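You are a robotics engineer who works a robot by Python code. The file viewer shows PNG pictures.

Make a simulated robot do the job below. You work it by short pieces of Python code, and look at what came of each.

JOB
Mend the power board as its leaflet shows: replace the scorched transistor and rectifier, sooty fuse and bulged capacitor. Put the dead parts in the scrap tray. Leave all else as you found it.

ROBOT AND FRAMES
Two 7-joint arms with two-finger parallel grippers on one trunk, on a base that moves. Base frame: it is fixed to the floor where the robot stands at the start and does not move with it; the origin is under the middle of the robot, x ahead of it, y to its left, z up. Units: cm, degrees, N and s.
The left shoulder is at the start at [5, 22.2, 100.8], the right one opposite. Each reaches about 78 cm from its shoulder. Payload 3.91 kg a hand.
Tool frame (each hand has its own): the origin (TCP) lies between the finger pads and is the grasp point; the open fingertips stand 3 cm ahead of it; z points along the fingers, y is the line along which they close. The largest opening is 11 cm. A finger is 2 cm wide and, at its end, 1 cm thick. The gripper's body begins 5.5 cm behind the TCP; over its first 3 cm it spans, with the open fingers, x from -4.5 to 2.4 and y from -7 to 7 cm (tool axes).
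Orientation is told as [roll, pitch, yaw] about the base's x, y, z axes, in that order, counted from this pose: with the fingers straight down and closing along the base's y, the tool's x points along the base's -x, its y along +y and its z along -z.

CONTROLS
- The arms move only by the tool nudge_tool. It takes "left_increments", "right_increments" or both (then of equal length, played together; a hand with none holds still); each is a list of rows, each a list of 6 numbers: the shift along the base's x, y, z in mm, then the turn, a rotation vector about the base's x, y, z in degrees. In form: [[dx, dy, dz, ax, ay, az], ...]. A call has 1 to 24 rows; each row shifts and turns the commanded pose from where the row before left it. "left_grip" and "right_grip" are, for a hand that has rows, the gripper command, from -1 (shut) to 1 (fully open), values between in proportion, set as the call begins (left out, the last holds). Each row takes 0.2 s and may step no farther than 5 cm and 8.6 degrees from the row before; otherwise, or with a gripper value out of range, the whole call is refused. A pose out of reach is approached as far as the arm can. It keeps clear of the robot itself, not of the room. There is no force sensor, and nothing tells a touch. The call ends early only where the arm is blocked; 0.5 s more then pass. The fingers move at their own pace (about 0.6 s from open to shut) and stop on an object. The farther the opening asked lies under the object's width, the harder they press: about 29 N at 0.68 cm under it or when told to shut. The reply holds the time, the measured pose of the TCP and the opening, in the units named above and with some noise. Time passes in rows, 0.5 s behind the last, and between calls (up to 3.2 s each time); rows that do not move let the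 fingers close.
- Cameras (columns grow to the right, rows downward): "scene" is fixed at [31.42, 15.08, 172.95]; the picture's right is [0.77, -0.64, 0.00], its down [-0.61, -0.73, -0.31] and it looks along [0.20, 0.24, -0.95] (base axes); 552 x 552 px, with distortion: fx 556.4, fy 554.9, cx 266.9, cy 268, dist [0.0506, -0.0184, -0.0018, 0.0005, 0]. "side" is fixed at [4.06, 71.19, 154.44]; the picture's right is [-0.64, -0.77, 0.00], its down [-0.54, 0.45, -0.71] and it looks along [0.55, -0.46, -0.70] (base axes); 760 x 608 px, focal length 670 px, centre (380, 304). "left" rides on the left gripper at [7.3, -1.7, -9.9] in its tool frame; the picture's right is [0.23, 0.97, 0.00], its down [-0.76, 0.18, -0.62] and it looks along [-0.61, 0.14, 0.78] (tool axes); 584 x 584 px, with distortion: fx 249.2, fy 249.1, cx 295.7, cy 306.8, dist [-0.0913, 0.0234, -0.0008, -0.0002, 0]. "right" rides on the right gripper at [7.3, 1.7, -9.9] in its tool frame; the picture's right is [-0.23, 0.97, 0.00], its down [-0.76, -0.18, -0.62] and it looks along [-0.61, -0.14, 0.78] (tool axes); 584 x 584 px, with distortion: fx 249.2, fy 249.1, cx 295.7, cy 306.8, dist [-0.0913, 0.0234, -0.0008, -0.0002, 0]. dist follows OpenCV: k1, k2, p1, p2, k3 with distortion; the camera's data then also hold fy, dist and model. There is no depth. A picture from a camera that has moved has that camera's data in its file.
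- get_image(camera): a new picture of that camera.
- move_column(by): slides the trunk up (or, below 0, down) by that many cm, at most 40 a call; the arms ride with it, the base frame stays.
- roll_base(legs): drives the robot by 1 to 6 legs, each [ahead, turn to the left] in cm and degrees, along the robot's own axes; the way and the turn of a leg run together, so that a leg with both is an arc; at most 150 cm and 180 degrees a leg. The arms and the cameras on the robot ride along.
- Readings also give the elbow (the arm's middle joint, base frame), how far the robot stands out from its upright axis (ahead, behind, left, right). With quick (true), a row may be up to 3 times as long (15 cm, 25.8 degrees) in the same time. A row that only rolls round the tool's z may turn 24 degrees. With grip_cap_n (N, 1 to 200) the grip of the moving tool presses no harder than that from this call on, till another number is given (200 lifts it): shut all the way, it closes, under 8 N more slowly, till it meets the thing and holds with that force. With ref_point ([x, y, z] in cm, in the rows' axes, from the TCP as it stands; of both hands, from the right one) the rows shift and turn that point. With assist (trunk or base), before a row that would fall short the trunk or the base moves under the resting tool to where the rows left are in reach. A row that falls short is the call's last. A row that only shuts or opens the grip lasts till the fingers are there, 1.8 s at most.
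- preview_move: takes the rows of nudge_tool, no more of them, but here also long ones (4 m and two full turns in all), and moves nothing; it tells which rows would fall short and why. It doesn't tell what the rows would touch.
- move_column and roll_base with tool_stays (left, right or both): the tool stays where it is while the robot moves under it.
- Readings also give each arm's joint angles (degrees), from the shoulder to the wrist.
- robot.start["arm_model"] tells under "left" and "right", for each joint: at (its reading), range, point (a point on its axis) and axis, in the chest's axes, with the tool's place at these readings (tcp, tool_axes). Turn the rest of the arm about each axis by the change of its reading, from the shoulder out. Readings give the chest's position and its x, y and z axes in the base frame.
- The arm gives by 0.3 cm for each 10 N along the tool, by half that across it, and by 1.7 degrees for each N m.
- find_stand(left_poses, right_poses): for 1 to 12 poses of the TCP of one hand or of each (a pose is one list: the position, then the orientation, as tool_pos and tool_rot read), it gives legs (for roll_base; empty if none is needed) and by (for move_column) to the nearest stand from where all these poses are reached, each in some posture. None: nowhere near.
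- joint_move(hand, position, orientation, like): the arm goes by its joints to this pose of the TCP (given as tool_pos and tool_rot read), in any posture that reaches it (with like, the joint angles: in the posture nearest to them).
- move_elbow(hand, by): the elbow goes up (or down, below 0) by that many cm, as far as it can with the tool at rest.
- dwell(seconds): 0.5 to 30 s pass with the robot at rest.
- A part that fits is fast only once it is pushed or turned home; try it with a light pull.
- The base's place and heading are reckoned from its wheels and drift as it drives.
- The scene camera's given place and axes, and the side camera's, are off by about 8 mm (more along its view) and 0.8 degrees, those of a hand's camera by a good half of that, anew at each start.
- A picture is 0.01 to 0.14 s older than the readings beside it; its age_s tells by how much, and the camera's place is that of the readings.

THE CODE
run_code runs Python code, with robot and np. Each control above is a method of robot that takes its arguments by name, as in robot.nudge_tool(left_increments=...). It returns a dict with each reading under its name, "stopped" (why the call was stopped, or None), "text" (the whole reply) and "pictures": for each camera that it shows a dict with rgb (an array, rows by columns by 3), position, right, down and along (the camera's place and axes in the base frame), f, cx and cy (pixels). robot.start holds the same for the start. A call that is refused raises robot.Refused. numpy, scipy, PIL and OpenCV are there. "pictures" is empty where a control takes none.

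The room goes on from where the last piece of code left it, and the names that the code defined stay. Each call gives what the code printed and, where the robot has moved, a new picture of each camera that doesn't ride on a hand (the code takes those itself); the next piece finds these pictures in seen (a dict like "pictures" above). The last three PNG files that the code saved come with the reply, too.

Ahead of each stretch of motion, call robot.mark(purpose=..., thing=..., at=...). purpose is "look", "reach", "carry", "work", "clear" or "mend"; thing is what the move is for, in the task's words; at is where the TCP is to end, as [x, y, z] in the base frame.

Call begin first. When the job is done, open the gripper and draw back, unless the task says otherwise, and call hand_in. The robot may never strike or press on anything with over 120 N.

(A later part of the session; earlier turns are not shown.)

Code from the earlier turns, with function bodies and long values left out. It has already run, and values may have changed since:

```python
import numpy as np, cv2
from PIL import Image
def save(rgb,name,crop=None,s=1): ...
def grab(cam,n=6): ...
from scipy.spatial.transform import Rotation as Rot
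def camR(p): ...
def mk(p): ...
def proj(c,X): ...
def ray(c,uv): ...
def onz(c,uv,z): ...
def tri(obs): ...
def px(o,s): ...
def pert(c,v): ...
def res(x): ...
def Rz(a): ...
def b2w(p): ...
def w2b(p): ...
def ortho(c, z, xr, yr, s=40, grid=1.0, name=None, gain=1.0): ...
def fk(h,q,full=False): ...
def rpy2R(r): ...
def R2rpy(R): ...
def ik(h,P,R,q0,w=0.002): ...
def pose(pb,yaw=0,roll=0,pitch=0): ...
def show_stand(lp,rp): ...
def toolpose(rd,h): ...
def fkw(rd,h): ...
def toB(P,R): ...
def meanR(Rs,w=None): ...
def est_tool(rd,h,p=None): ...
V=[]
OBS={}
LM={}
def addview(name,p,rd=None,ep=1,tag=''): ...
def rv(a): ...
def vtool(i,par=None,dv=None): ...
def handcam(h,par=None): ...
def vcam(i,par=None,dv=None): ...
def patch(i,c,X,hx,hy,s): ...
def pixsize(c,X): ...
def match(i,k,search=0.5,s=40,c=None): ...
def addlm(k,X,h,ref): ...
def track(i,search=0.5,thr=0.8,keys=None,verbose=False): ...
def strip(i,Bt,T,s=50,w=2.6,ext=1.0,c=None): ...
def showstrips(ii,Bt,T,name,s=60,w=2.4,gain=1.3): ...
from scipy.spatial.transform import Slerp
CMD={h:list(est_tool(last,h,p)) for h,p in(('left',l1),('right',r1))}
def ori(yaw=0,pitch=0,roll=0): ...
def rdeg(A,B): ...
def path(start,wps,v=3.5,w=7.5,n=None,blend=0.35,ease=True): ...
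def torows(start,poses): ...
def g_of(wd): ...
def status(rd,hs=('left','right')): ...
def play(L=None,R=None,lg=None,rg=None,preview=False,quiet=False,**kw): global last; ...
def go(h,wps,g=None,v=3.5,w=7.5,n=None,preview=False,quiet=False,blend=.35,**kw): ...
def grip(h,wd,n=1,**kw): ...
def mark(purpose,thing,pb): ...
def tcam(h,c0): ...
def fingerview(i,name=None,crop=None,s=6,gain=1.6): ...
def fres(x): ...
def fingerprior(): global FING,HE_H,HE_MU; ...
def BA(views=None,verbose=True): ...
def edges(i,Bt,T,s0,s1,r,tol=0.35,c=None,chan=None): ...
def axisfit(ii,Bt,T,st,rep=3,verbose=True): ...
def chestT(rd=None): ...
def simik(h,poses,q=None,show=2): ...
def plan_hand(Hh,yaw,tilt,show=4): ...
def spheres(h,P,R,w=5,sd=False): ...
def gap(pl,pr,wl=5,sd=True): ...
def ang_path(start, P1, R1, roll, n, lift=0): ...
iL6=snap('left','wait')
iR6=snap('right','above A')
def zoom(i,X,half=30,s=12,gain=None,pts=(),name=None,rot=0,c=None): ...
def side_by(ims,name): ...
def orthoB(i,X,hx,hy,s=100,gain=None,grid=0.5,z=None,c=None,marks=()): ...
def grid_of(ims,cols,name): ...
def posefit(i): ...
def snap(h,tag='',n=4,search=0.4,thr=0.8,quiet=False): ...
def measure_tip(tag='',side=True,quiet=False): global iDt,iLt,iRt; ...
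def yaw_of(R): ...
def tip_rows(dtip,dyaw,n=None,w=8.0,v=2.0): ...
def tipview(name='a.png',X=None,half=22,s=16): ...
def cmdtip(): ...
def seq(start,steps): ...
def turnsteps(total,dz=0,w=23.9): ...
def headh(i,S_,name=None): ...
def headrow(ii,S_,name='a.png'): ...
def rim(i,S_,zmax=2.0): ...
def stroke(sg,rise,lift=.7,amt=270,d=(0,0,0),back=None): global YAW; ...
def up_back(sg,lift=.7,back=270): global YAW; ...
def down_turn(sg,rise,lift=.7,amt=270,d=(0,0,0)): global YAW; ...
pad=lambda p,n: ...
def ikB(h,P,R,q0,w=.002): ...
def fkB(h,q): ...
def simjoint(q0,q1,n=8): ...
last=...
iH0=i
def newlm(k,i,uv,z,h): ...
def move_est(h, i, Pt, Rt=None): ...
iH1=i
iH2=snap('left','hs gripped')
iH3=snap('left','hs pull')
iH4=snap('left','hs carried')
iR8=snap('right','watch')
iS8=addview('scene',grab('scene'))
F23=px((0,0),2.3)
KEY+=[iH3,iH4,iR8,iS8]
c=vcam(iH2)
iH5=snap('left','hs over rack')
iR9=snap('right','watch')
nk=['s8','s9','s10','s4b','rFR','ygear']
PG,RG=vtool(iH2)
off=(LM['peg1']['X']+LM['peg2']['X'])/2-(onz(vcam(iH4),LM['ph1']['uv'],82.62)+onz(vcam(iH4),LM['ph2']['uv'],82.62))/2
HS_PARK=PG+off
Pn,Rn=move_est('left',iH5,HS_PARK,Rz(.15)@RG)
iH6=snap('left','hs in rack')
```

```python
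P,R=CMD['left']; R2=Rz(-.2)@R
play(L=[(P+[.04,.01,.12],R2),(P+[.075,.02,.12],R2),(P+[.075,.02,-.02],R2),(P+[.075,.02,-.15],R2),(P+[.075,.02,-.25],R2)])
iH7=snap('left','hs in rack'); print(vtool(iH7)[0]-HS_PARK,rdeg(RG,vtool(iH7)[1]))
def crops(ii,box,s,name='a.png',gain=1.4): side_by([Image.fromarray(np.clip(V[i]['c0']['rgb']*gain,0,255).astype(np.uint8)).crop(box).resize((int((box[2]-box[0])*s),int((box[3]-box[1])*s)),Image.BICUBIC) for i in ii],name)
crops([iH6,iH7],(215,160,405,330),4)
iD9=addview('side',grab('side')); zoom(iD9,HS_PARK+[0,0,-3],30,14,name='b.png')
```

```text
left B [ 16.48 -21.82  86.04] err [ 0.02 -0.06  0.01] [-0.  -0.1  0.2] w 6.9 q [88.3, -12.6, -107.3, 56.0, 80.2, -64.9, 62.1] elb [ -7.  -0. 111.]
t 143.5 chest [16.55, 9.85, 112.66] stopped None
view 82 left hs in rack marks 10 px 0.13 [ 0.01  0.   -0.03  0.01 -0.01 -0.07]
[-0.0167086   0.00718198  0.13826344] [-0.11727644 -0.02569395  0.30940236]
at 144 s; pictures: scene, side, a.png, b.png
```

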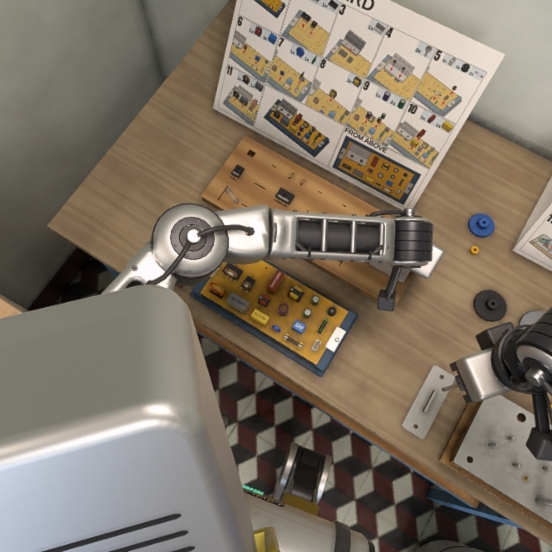

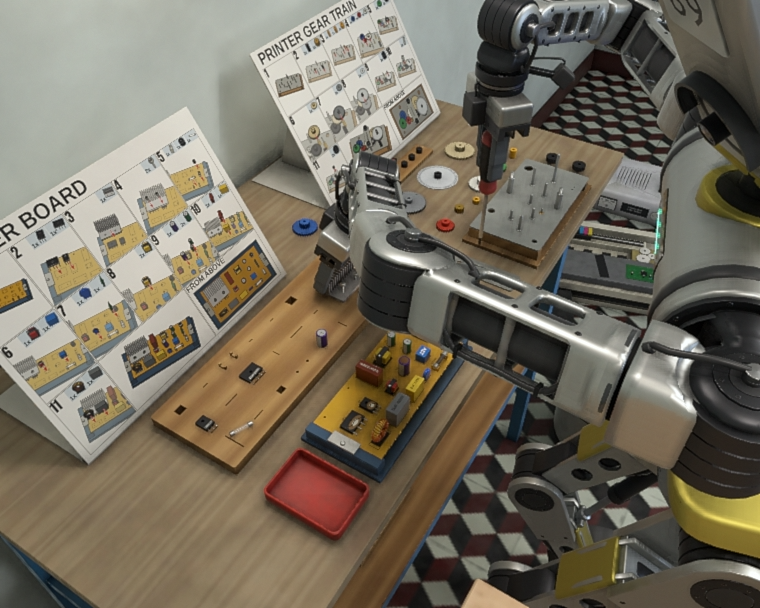

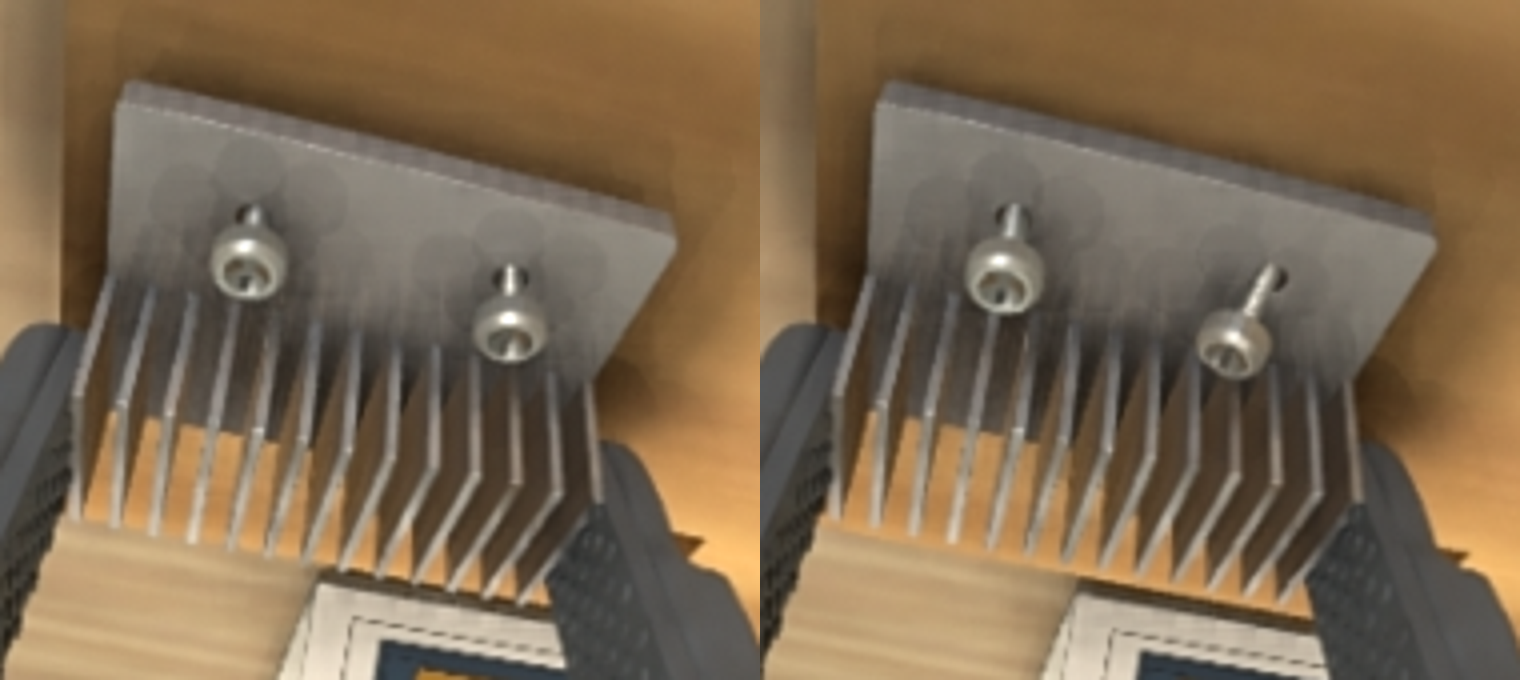

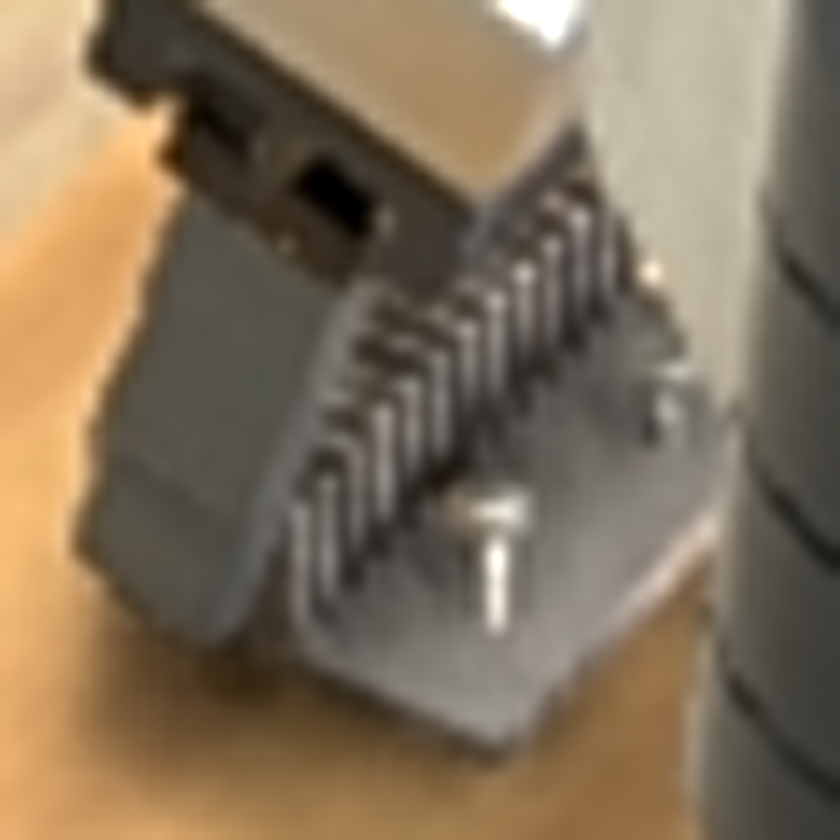

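```python
P,R=CMD['left']
play(L=[(P+[0,0,-.045],R),(P+[0,0,-.09],R)])
iH8=snap('left','hs down'); print(vtool(iH8)[0]-HS_PARK,rdeg(RG,vtool(iH8)[1]))
crops([iH7,iH8],(215,160,405,330),4)
```

```text
left B [ 16.4  -21.82  86.03] err [-0.06 -0.07  0.09] [-0.  -0.2  0.1] w 6.9 q [88.2, -12.6, -107.4, 56.1, 80.1, -64.8, 62.2] elb [ -7.  -0. 111.]
t 144.1 chest [16.55, 9.85, 112.66] stopped None
view 84 left hs down marks 10 px 0.12 [ 0.07 -0.   -0.08  0.01 -0.05 -0.07]
[-0.06544089  0.01427435  0.03434702] [-0.15193778 -0.05833868  0.28578638]
at 144 s; pictures: scene, side, a.png
```

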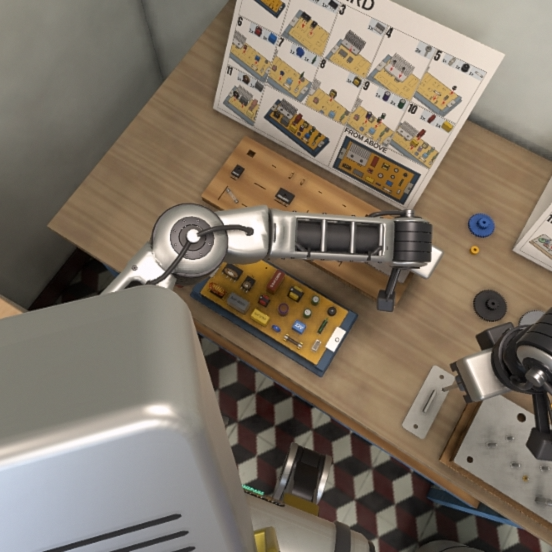

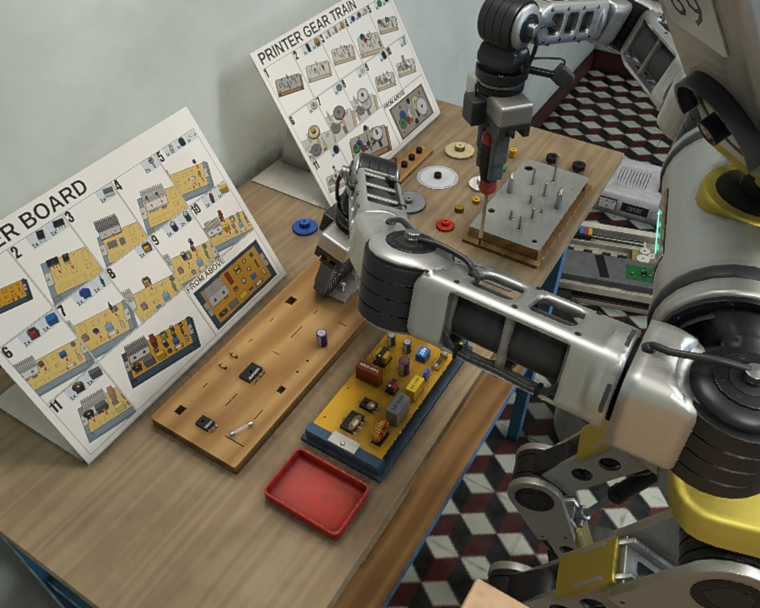

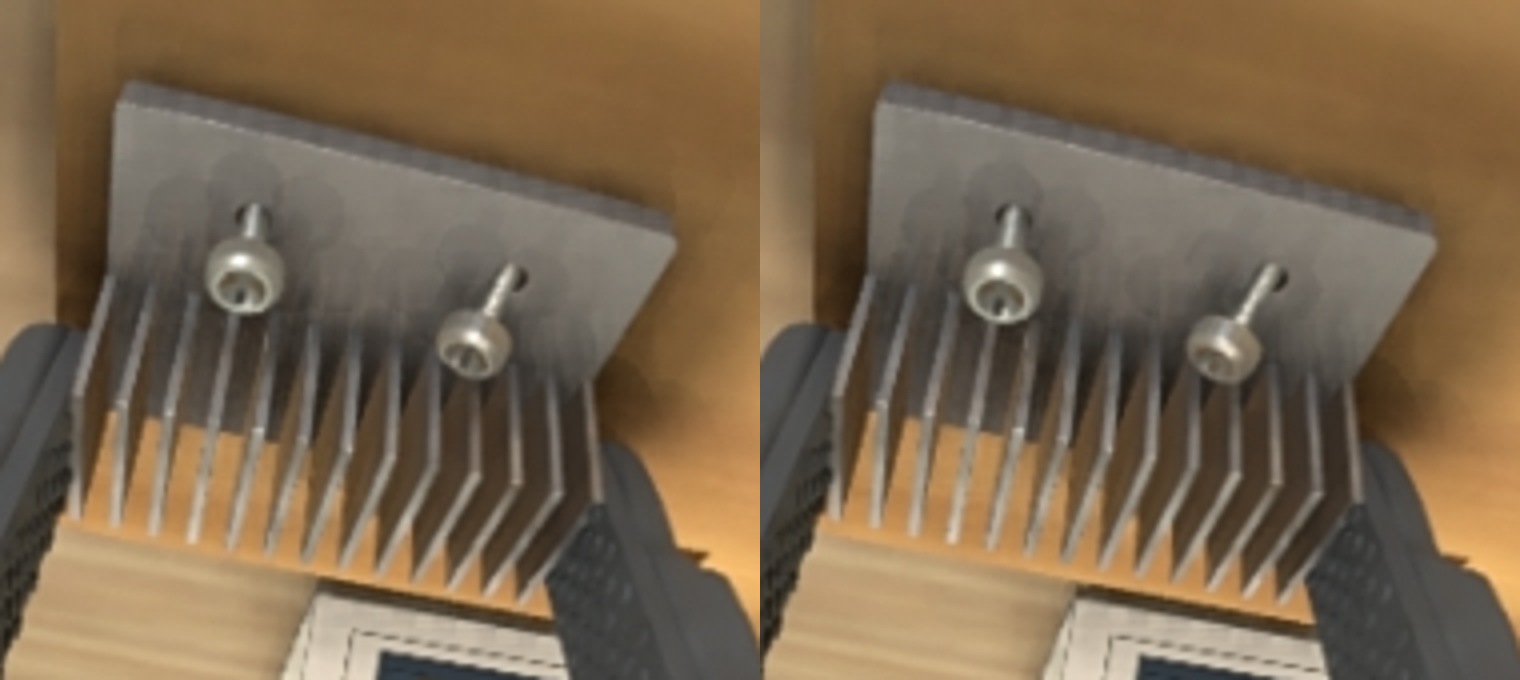

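```python
HS_PARKED=(vtool(iH8)[0].copy(),vtool(iH8)[1].copy())
mark('clear','heat sink',HS_PARK+[0,0,4])
grip('left',7.7,quiet=True)
iH9=snap('left','hs released')
P,R=CMD['left']; go('left',[(P+[0,0,2.6],R)],v=1.4,quiet=True)
iH10=snap('left','hs left'); crops([iH8,iH9,iH10],(215,130,405,330),2.7)
```

```text
view 85 left hs released marks 10 px 0.08 [ 0.04 -0.   -0.09 -0.01 -0.04 -0.04]
view 86 left hs left marks 9 px 0.08 [-0.01  0.03 -0.01  0.    0.01 -0.07]
at 146 s; pictures: scene, side, a.png
```

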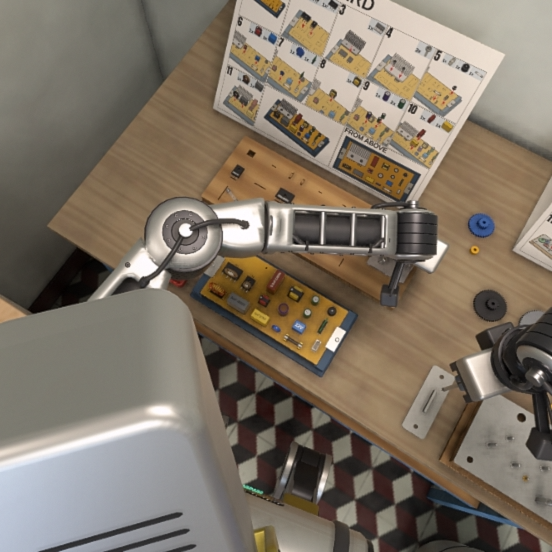

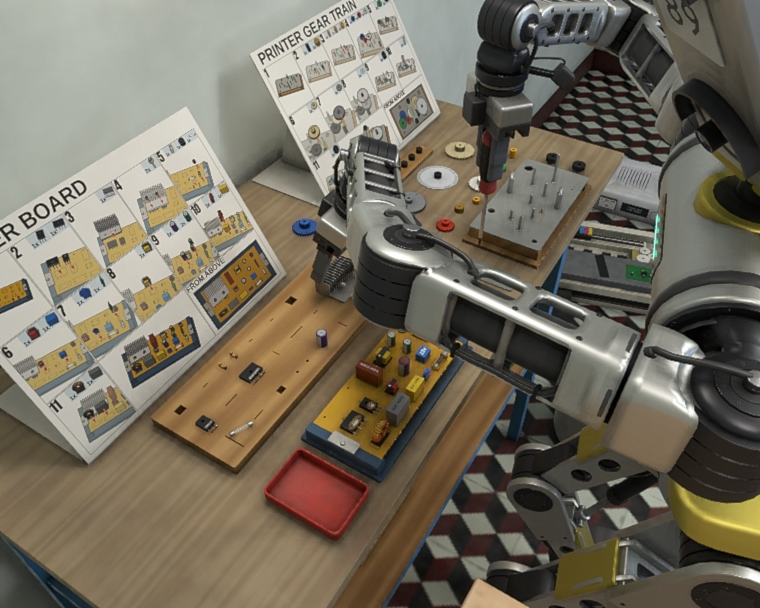

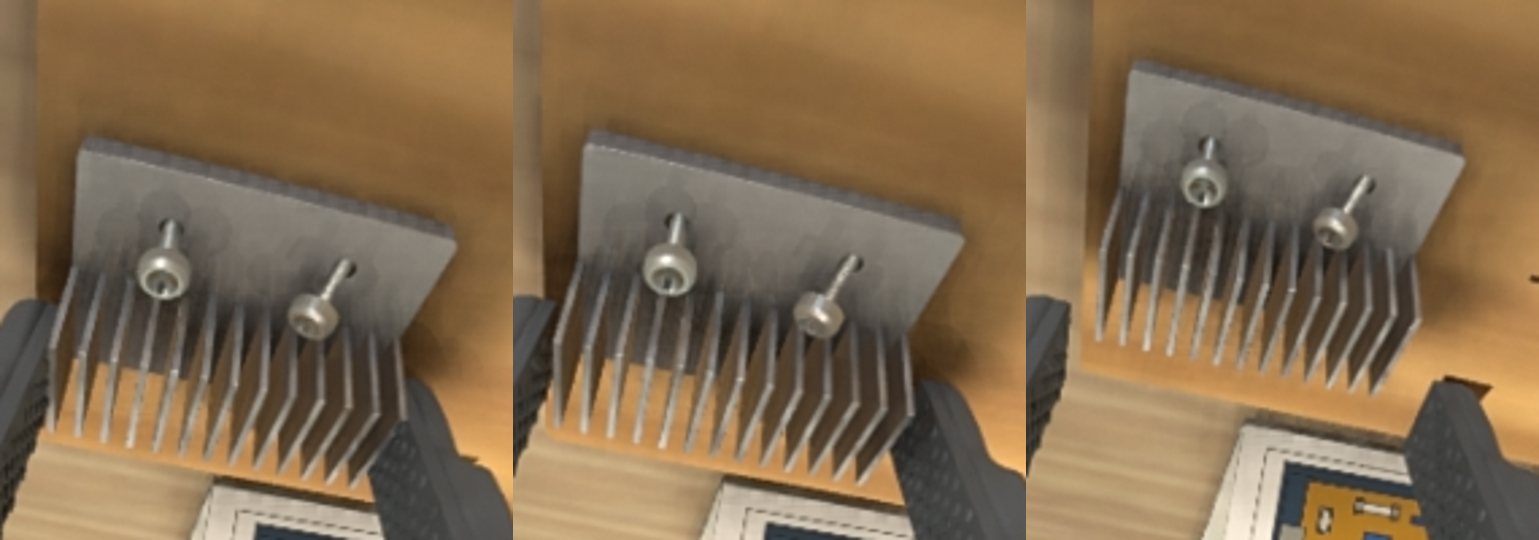

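```python
FT=2.89; Rv0=ori(0)
QG=np.array([-0.95,-3.39,82.72+FT])
mark('reach','scorched transistor',QG)
Pn,Rn=move_est('left',iH10,QG+[0,0,1.6],Rv0)
P,R=CMD['left']; sl=Slerp([0,1],Rot.from_matrix([R,Rn]))
go('left',[(P+[-4,4,2.3],sl(.3).as_matrix()),(Pn+[1,-1,4],Rn),(Pn,Rn)],g=1.85,v=3)
iQ0=snap('left','over Q'); print(vtool(iQ0)[0]-QG,rdeg(Rv0,vtool(iQ0)[1]))
crops([iQ0],(150,120,450,370),5)
```

```text
left B [-1.12 -3.24 87.25] err [-0.16  0.14 -0.02] [-0.1  0.   0.2] w 1.81 q [94.2, 31.5, -106.5, 109.6, 88.8, -75.3, 65.3] elb [-14.  21. 113.]
t 148.5 chest [16.41, 9.81, 112.22] stopped None
view 87 left over Q marks 14 px 0.1 [ 0.03 -0.05 -0.   -0.   -0.05 -0.04]
[-0.12918842  0.09379053  1.60168015] [-0.0970568   0.17676024 -0.03357292]
at 149 s; pictures: scene, side, a.png
```

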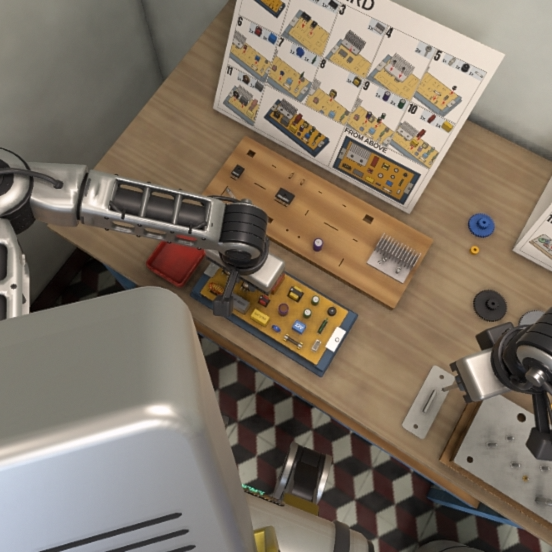

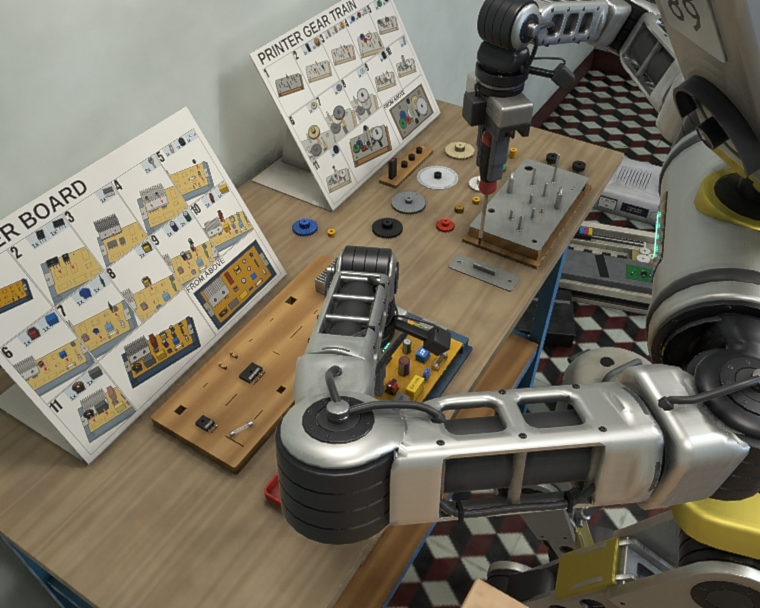

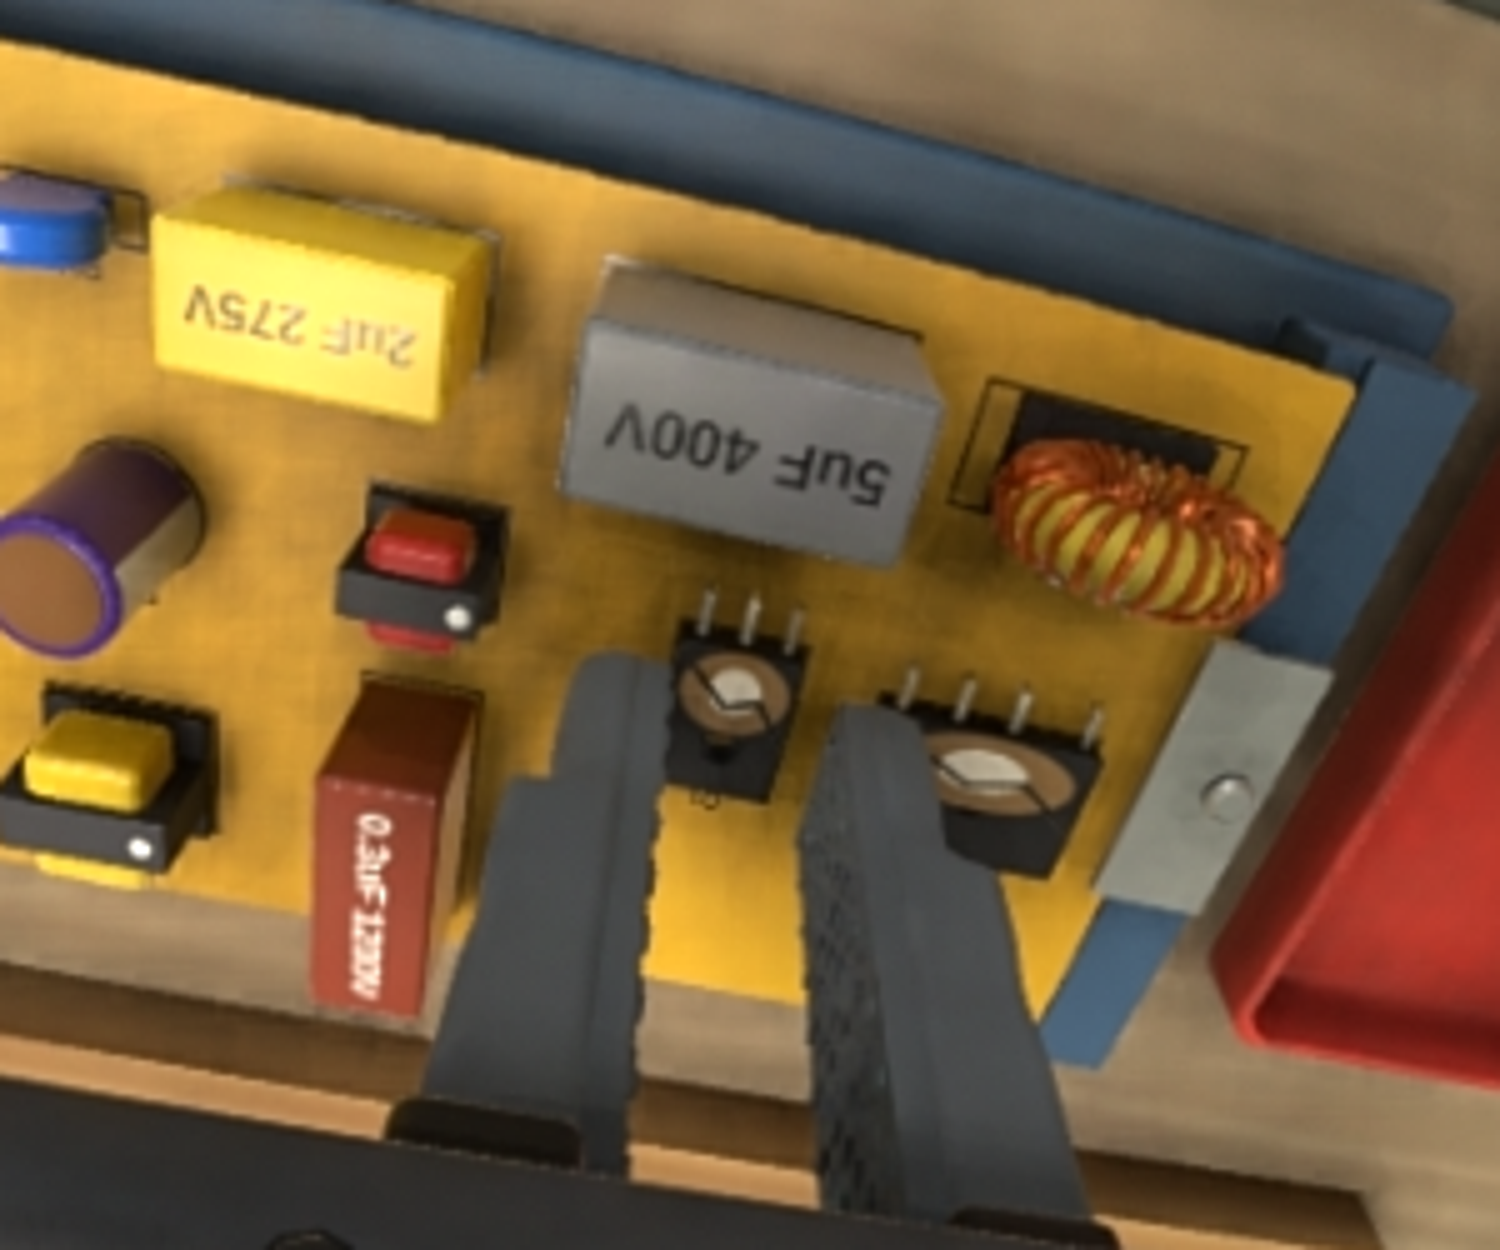

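```python
F5=px((150,120),5); KEY.append(iQ0)
for k,uv,z,h in[('t400',(675,443),85.35,(.35,.75)),('t5uF',(832,475),85.35,(.35,.55)),('L1a',(992,380),82.62,(.25,.25)),('L1b',(1246,449),82.62,(.25,.25)),('L1c',(952,501),82.62,(.2,.2)),('t275',(300,325),84.8,(.3,1.1)),
   ('clampS',(1228,797),82.95,(.45,.45)),('oQ',(736,692),83.12,(.55,.62)),('oB',(1000,775),83.12,(.45,.6)),('clC',(1101,886),82.85,(.25,.25))]:
    newlm(k,iQ0,F5(*uv),z,h)
nk=['t400','t5uF','L1a','L1b','L1c','t275','clampS','oQ','oB']
CLOSE=[14,22,25,28,31,34,iH0,iH1,iH2,iH3,iH4,iQ0]
for rep in range(2):
    print([track(i,.25,.85,keys=nk) for i in CLOSE]); BA(KEY,verbose=1 if rep else False)
print({k:(LM[k]['X'].round(2).tolist(),sum((i,k) in OBS for i in KEY)) for k in nk})
print('clamp corner',tri([(vcam(iQ0),F5(1101,886)),(vcam(iH4),F23(1157,228))]))
print('rect BL',tri([(vcam(iQ0),F5(1050,877)),(vcam(iH4),F23(1131,213))]), 'Q BL',tri([(vcam(iQ0),F5(766,803)),(vcam(iH4),F23(977,133))]))
print(vtool(iQ0)[0]-QG,rdeg(Rv0,vtool(iQ0)[1]))
grid_of([orthoB(i,np.array([-.9,-1.2,z]),2.0,4.0,150,grid=.25,gain=1.6) for i,z in((iQ0,83.12),(iH4,83.12))],1,'a.png')
ct=tcam('left',V[iQ0]['c0'])
print([onz(ct,F5(*q),2.89).round(2).tolist() for q in[(668,665),(585,660),(845,705),(908,715),(803,820)]])
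```

```text
[1, 1, 3, 2, 3, 3, 1, 5, 5, 5, 1, 0]
[1, 1, 3, 2, 3, 3, 1, 5, 5, 5, 1, 0]
left [-0.01  0.02  0.04  0.31 -0.17  0.03] sd [0.02 0.01 0.04 0.04 0.04 0.05]
right [ 0.28  0.02  0.3   0.03 -0.34  0.18] sd [0.02 0.01 0.04 0.03 0.04 0.05]
87 left over Q 24 med px 0.06 [ 0.03 -0.05 -0.01 -0.01 -0.04 -0.03]
{'t400': ([-4.8, -4.76, 85.37], 7), 't5uF': ([-4.84, -3.27, 85.36], 8), 'L1a': ([-5.46, -1.43, 82.58], 4), 'L1b': ([-5.47, 1.7, 82.59], 7), 'L1c': ([-4.06, -1.45, 82.66], 5), 't275': ([-4.95, -8.38, 84.8], 1), 'clampS': ([-1.25, 3.44, 82.94], 4), 'oQ': ([-1.29, -3.38, 83.12], 1), 'oB': ([-0.91, 0.25, 83.08], 2)}
clamp corner (array([ 0.61913583,  2.41110644, 82.82171941]), [array([0., 0.]), array([-0., -0.])])
rect BL (array([ 0.52543137,  1.54022856, 82.99211869]), [array([-0.2, -0.1]), array([0.1, 0.1])]) Q BL (array([ 0.21932144, -2.59235398, 83.10911599]), [array([0.3, 0.3]), array([-0.2, -0.2])])
[-0.1280657   0.09318602  1.59708376] [-0.10072724  0.18577184 -0.02202127]
[[0.97, -1.03, 2.89], [0.82, -1.95, 2.89], [0.94, 1.04, 2.89], [0.98, 1.78, 2.89], [-0.69, 0.98, 2.89]]
at 149 s; pictures: a.png
```

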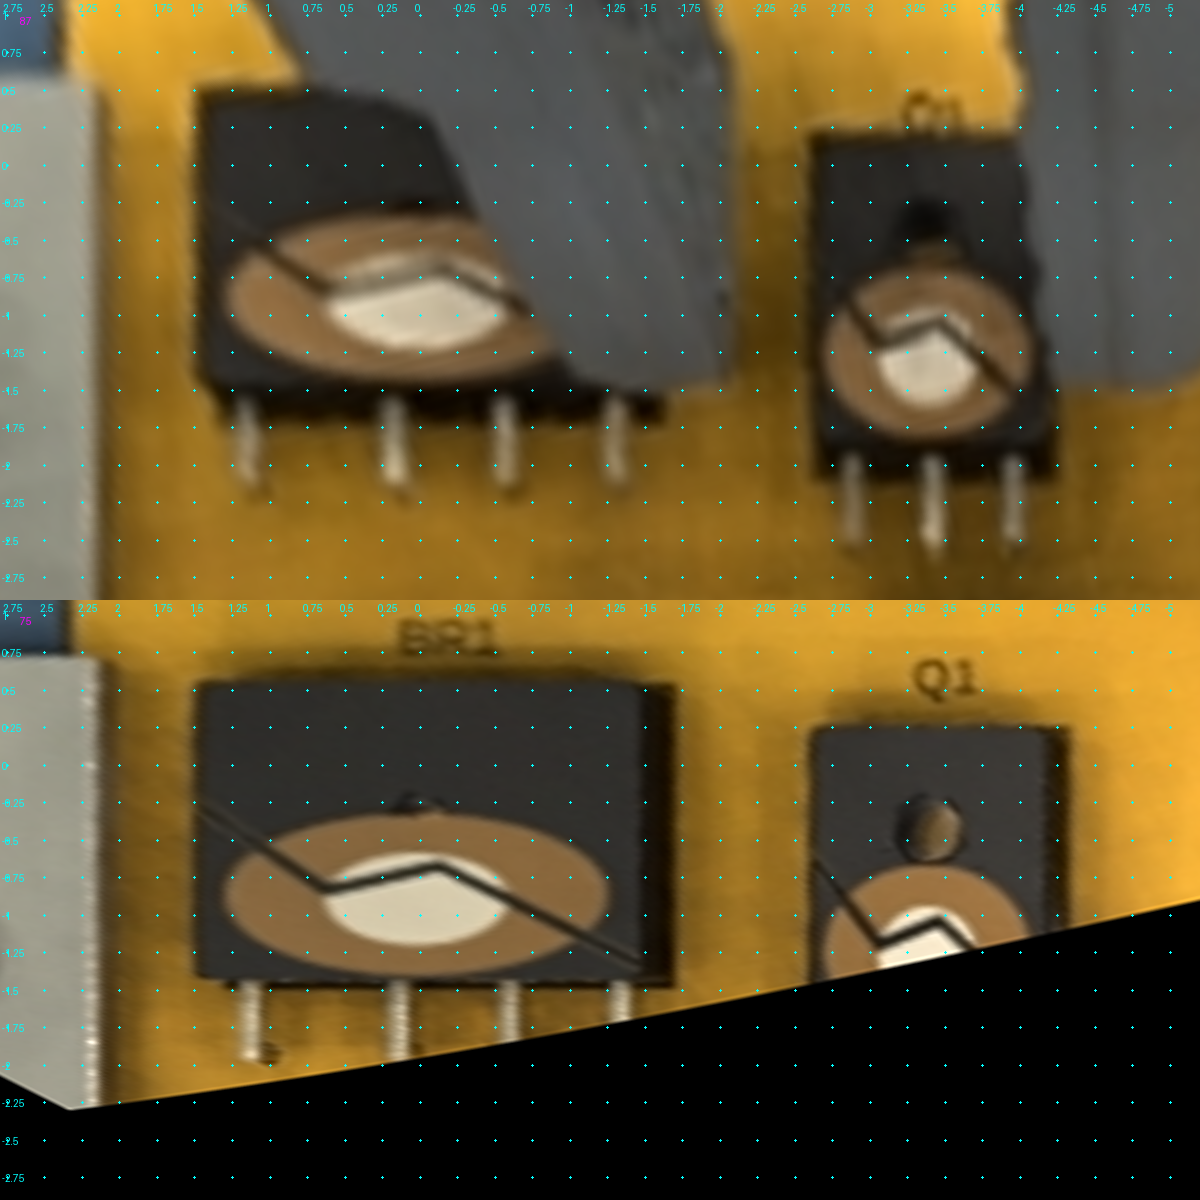

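```python
QG=np.array([-0.95,-3.385,82.71+FT])
def stepto(h,i,Pt,Rt=None,n=3,xyfirst=True,g=None,**kw):
    Pn,Rn=move_est(h,i,Pt,Rt); P,R=CMD[h]; sl=Slerp([0,1],Rot.from_matrix([R,Rn])); ps=[]
    for k in range(1,n+1):
        f=k/n; fx=min(1,k/max(1,n-1)) if xyfirst else f
        ps.append((P+(Pn-P)*[fx,fx,f],sl(fx).as_matrix()))
    return play(L=ps,lg=g,quiet=True,**kw) if h=='left' else play(R=ps,rg=g,quiet=True,**kw)
def look(tag,Pt,Rt,**kw):
    i=snap('left',tag,**kw); P,R=vtool(i); ft=P+R@[0,0,FT]; f0=Pt+Rt@[0,0,FT]
    print('  tips off',(ft-f0).round(3),'rot',rdeg(Rt,R).round(2),'tcp-cmd',(P-CMD['left'][0]).round(2),'w',last['left_gripper_width'],'chest z',last['chest position'][2]); return i
stepto('left',iQ0,QG+[0,-.055,.5],Rv0)
iQ1=look('Q top',QG,Rv0); crops([iQ1],(240,200,400,320),8)
```

```text
view 88 left Q top marks 24 px 0.12 [-0.01 -0.07 -0.03 -0.02 -0.   -0.01]
  tips off [ 0.075 -0.166  0.501] rot [-0.07  0.28  0.05] tcp-cmd [-0.02 -0.02 -0.06] w 1.81 chest z 112.22
at 150 s; pictures: scene, side, a.png
```

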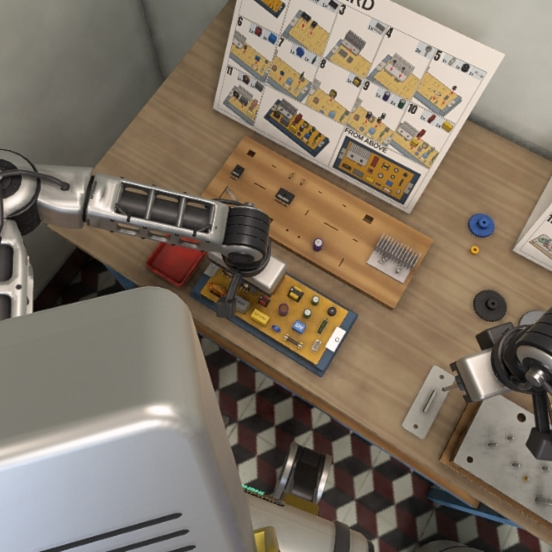

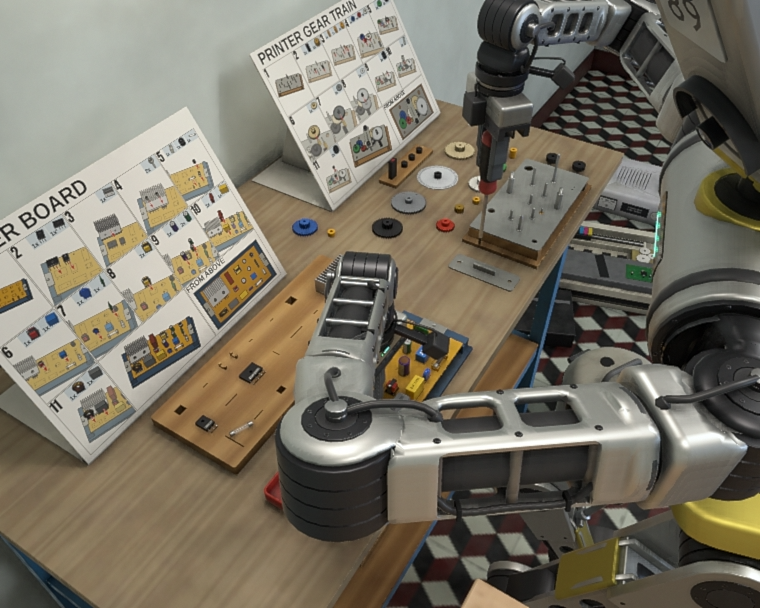

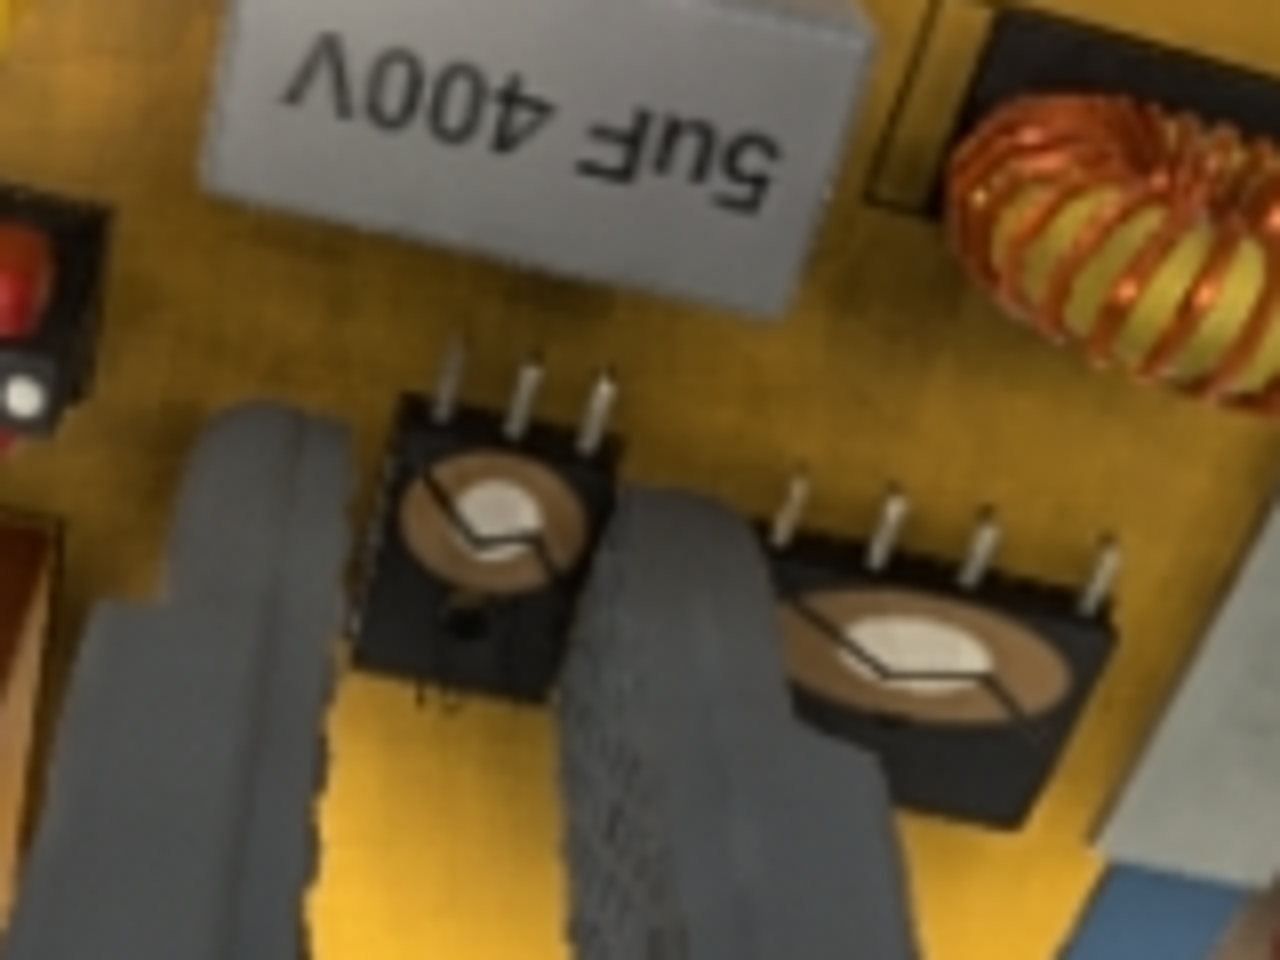

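```python
P,R=CMD['left']; R2=rv([0,-.15,0])@R
play(L=[(P+[-.04,.1,0],R2),(P+[-.05,.1,-.1],R2),(P+[-.05,.1,-.3],R2),(P+[-.05,.1,-.5],R2)],quiet=True)
iQ2=look('Q down',QG,Rv0); crops([iQ2],(240,200,400,320),8)
```

```text
view 89 left Q down marks 24 px 0.11 [-0.03 -0.06  0.02 -0.01 -0.02 -0.06]
  tips off [0.109 0.013 0.024] rot [ 0.12 -0.19  0.03] tcp-cmd [ 0.04  0.04 -0.04] w 1.78 chest z 112.22
at 151 s; pictures: scene, side, a.png
```

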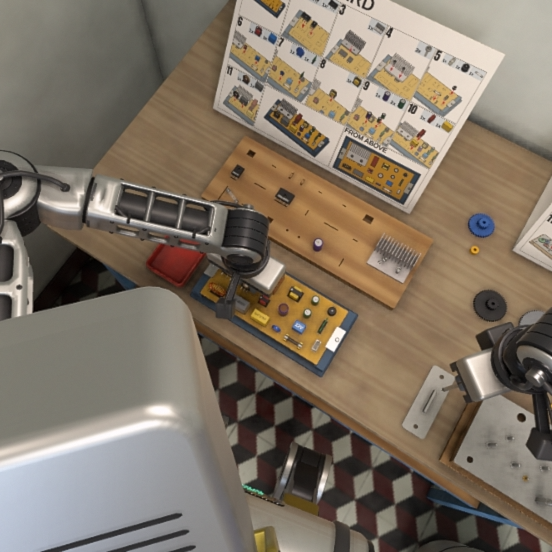

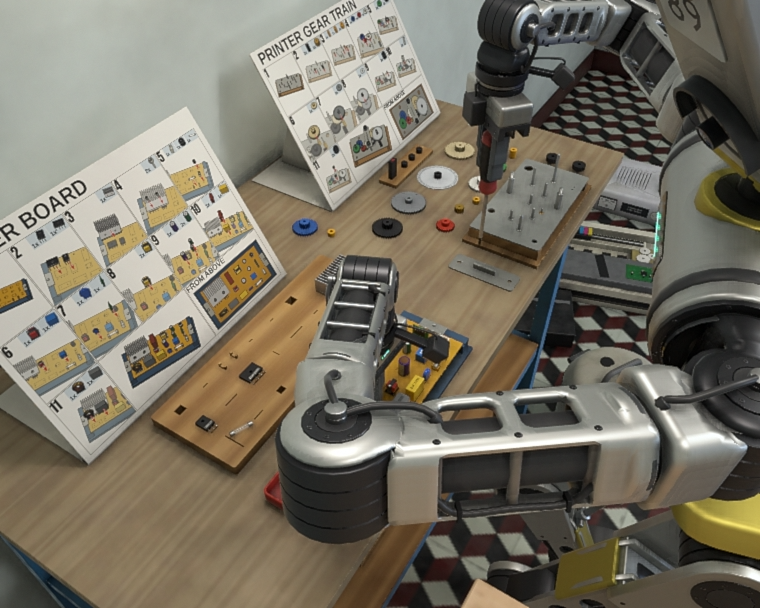

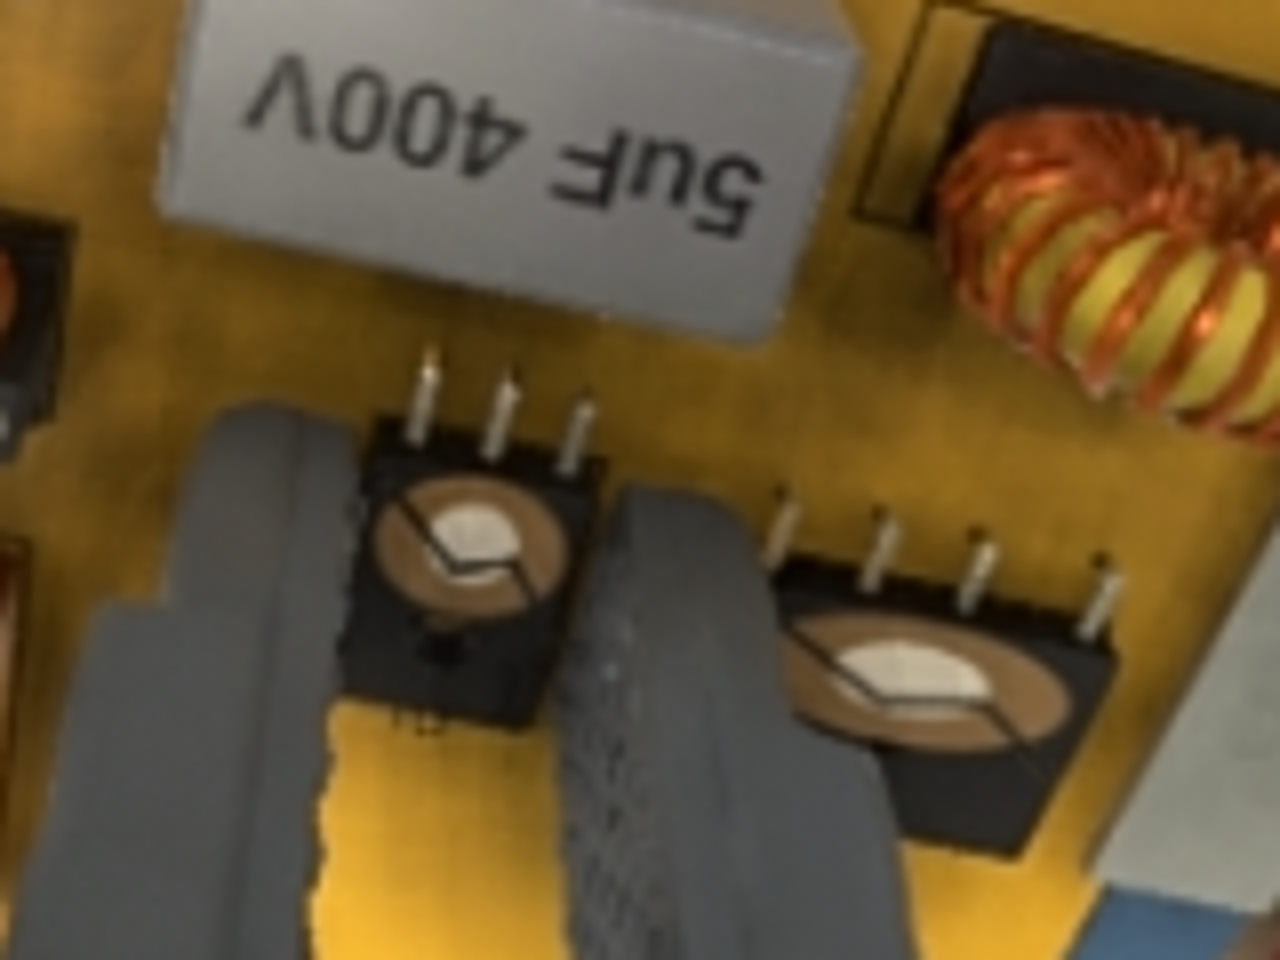

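```python
grip('left',0)
iQ3=look('Q gripped',QG,Rv0); KEY+=[iQ2,iQ3]
mark('carry','scorched transistor',[-1,10,80.6+FT])
P,R=CMD['left']; play(L=[(P+[0,0,z],R) for z in(.15,.35,.6,.9,1.2)],quiet=True)
iQ4=look('Q pulled',QG,Rv0); crops([iQ3,iQ4],(255,215,345,320),8)
```

```text
left B [-0.84 -3.25 85.63] err [ 0.04  0.17 -0.04] [ 0.1 -0.   0.3] w 1.49 q [92.4, 30.8, -107.5, 108.6, 86.5, -74.0, 65.7] elb [-14.  21. 113.]
t 151.2 chest [16.41, 9.82, 112.22] stopped None
view 90 left Q gripped marks 25 px 0.12 [-0.04 -0.06  0.02 -0.01 -0.01 -0.07]
  tips off [0.096 0.044 0.018] rot [ 0.16 -0.18  0.03] tcp-cmd [ 0.02  0.07 -0.04] w 1.49 chest z 112.22
view 91 left Q pulled marks 24 px 0.16 [-0.01  0.03  0.01  0.03 -0.04 -0.12]
  tips off [ 0.033 -0.065  1.212] rot [ 0.16 -0.25  0.  ] tcp-cmd [-0.04 -0.03 -0.05] w 1.49 chest z 112.22
at 153 s; pictures: scene, side, a.png
```

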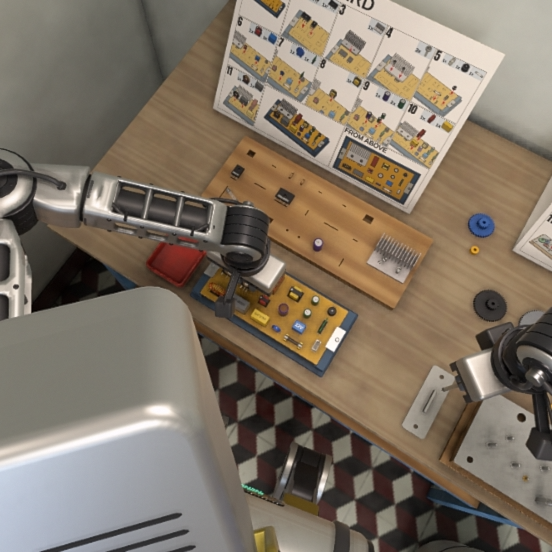

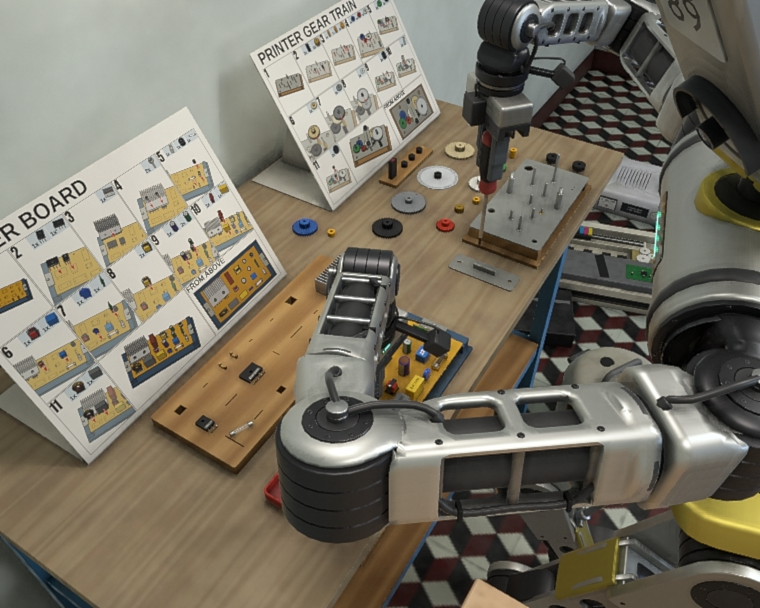

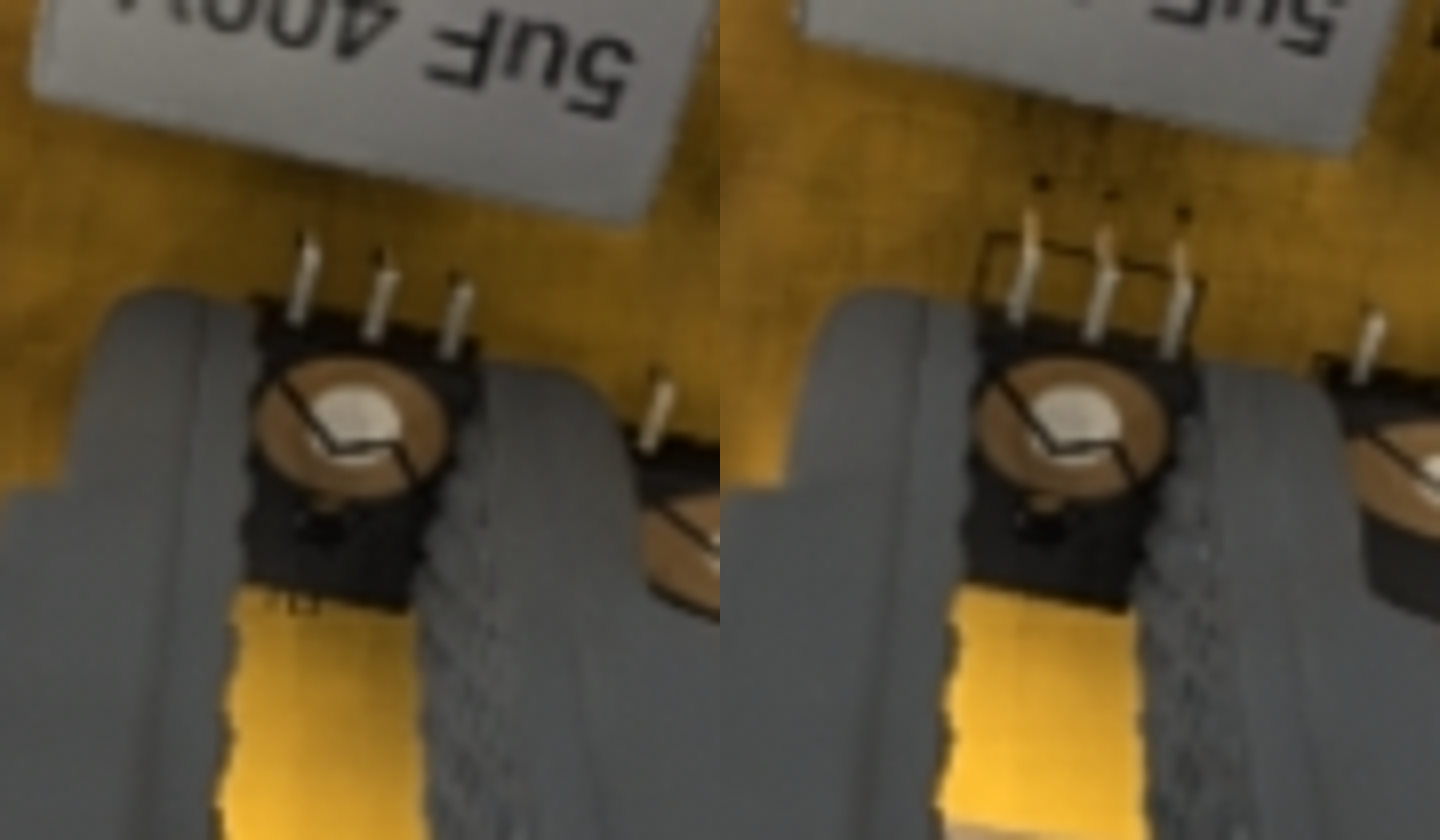

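```python
KEY.append(iQ4)
print(w2b(b2w([0,0,0])))
ims=[orthoB(i,np.array([-1.5,10,z]),7,5.5,45,grid=1) for i,z in((iL6,81.7),(iH0,81.7),(iR6,81.7))]; side_by(ims,'b.png')
Pt=np.array([1.3,11.0,80.9+FT]); P,R=CMD['left']
go('left',[(P+[.3,.8,1.2],Rv0),(Pt+[0,-1,3.8],Rv0),(Pt,Rv0)],v=2.5)
i=snap('left','Q in tray'); crops([i],(150,120,450,370),3.5)
```

```text
[0. 0. 0.]
left B [ 1.15 10.94 83.86] err [-0.15 -0.06  0.07] [-0.1  0.2 -0. ] w 1.49 q [90.7, 48.4, -108.6, 100.3, 87.4, -72.3, 39.8] elb [-21.  27. 112.]
t 154.6 chest [16.4, 9.8, 112.18] stopped None
view 92 left Q in tray marks 8 px 0.42 [ 0.05  0.04  0.08 -0.02 -0.01 -0.03]
at 155 s; pictures: scene, side, b.png, a.png
```

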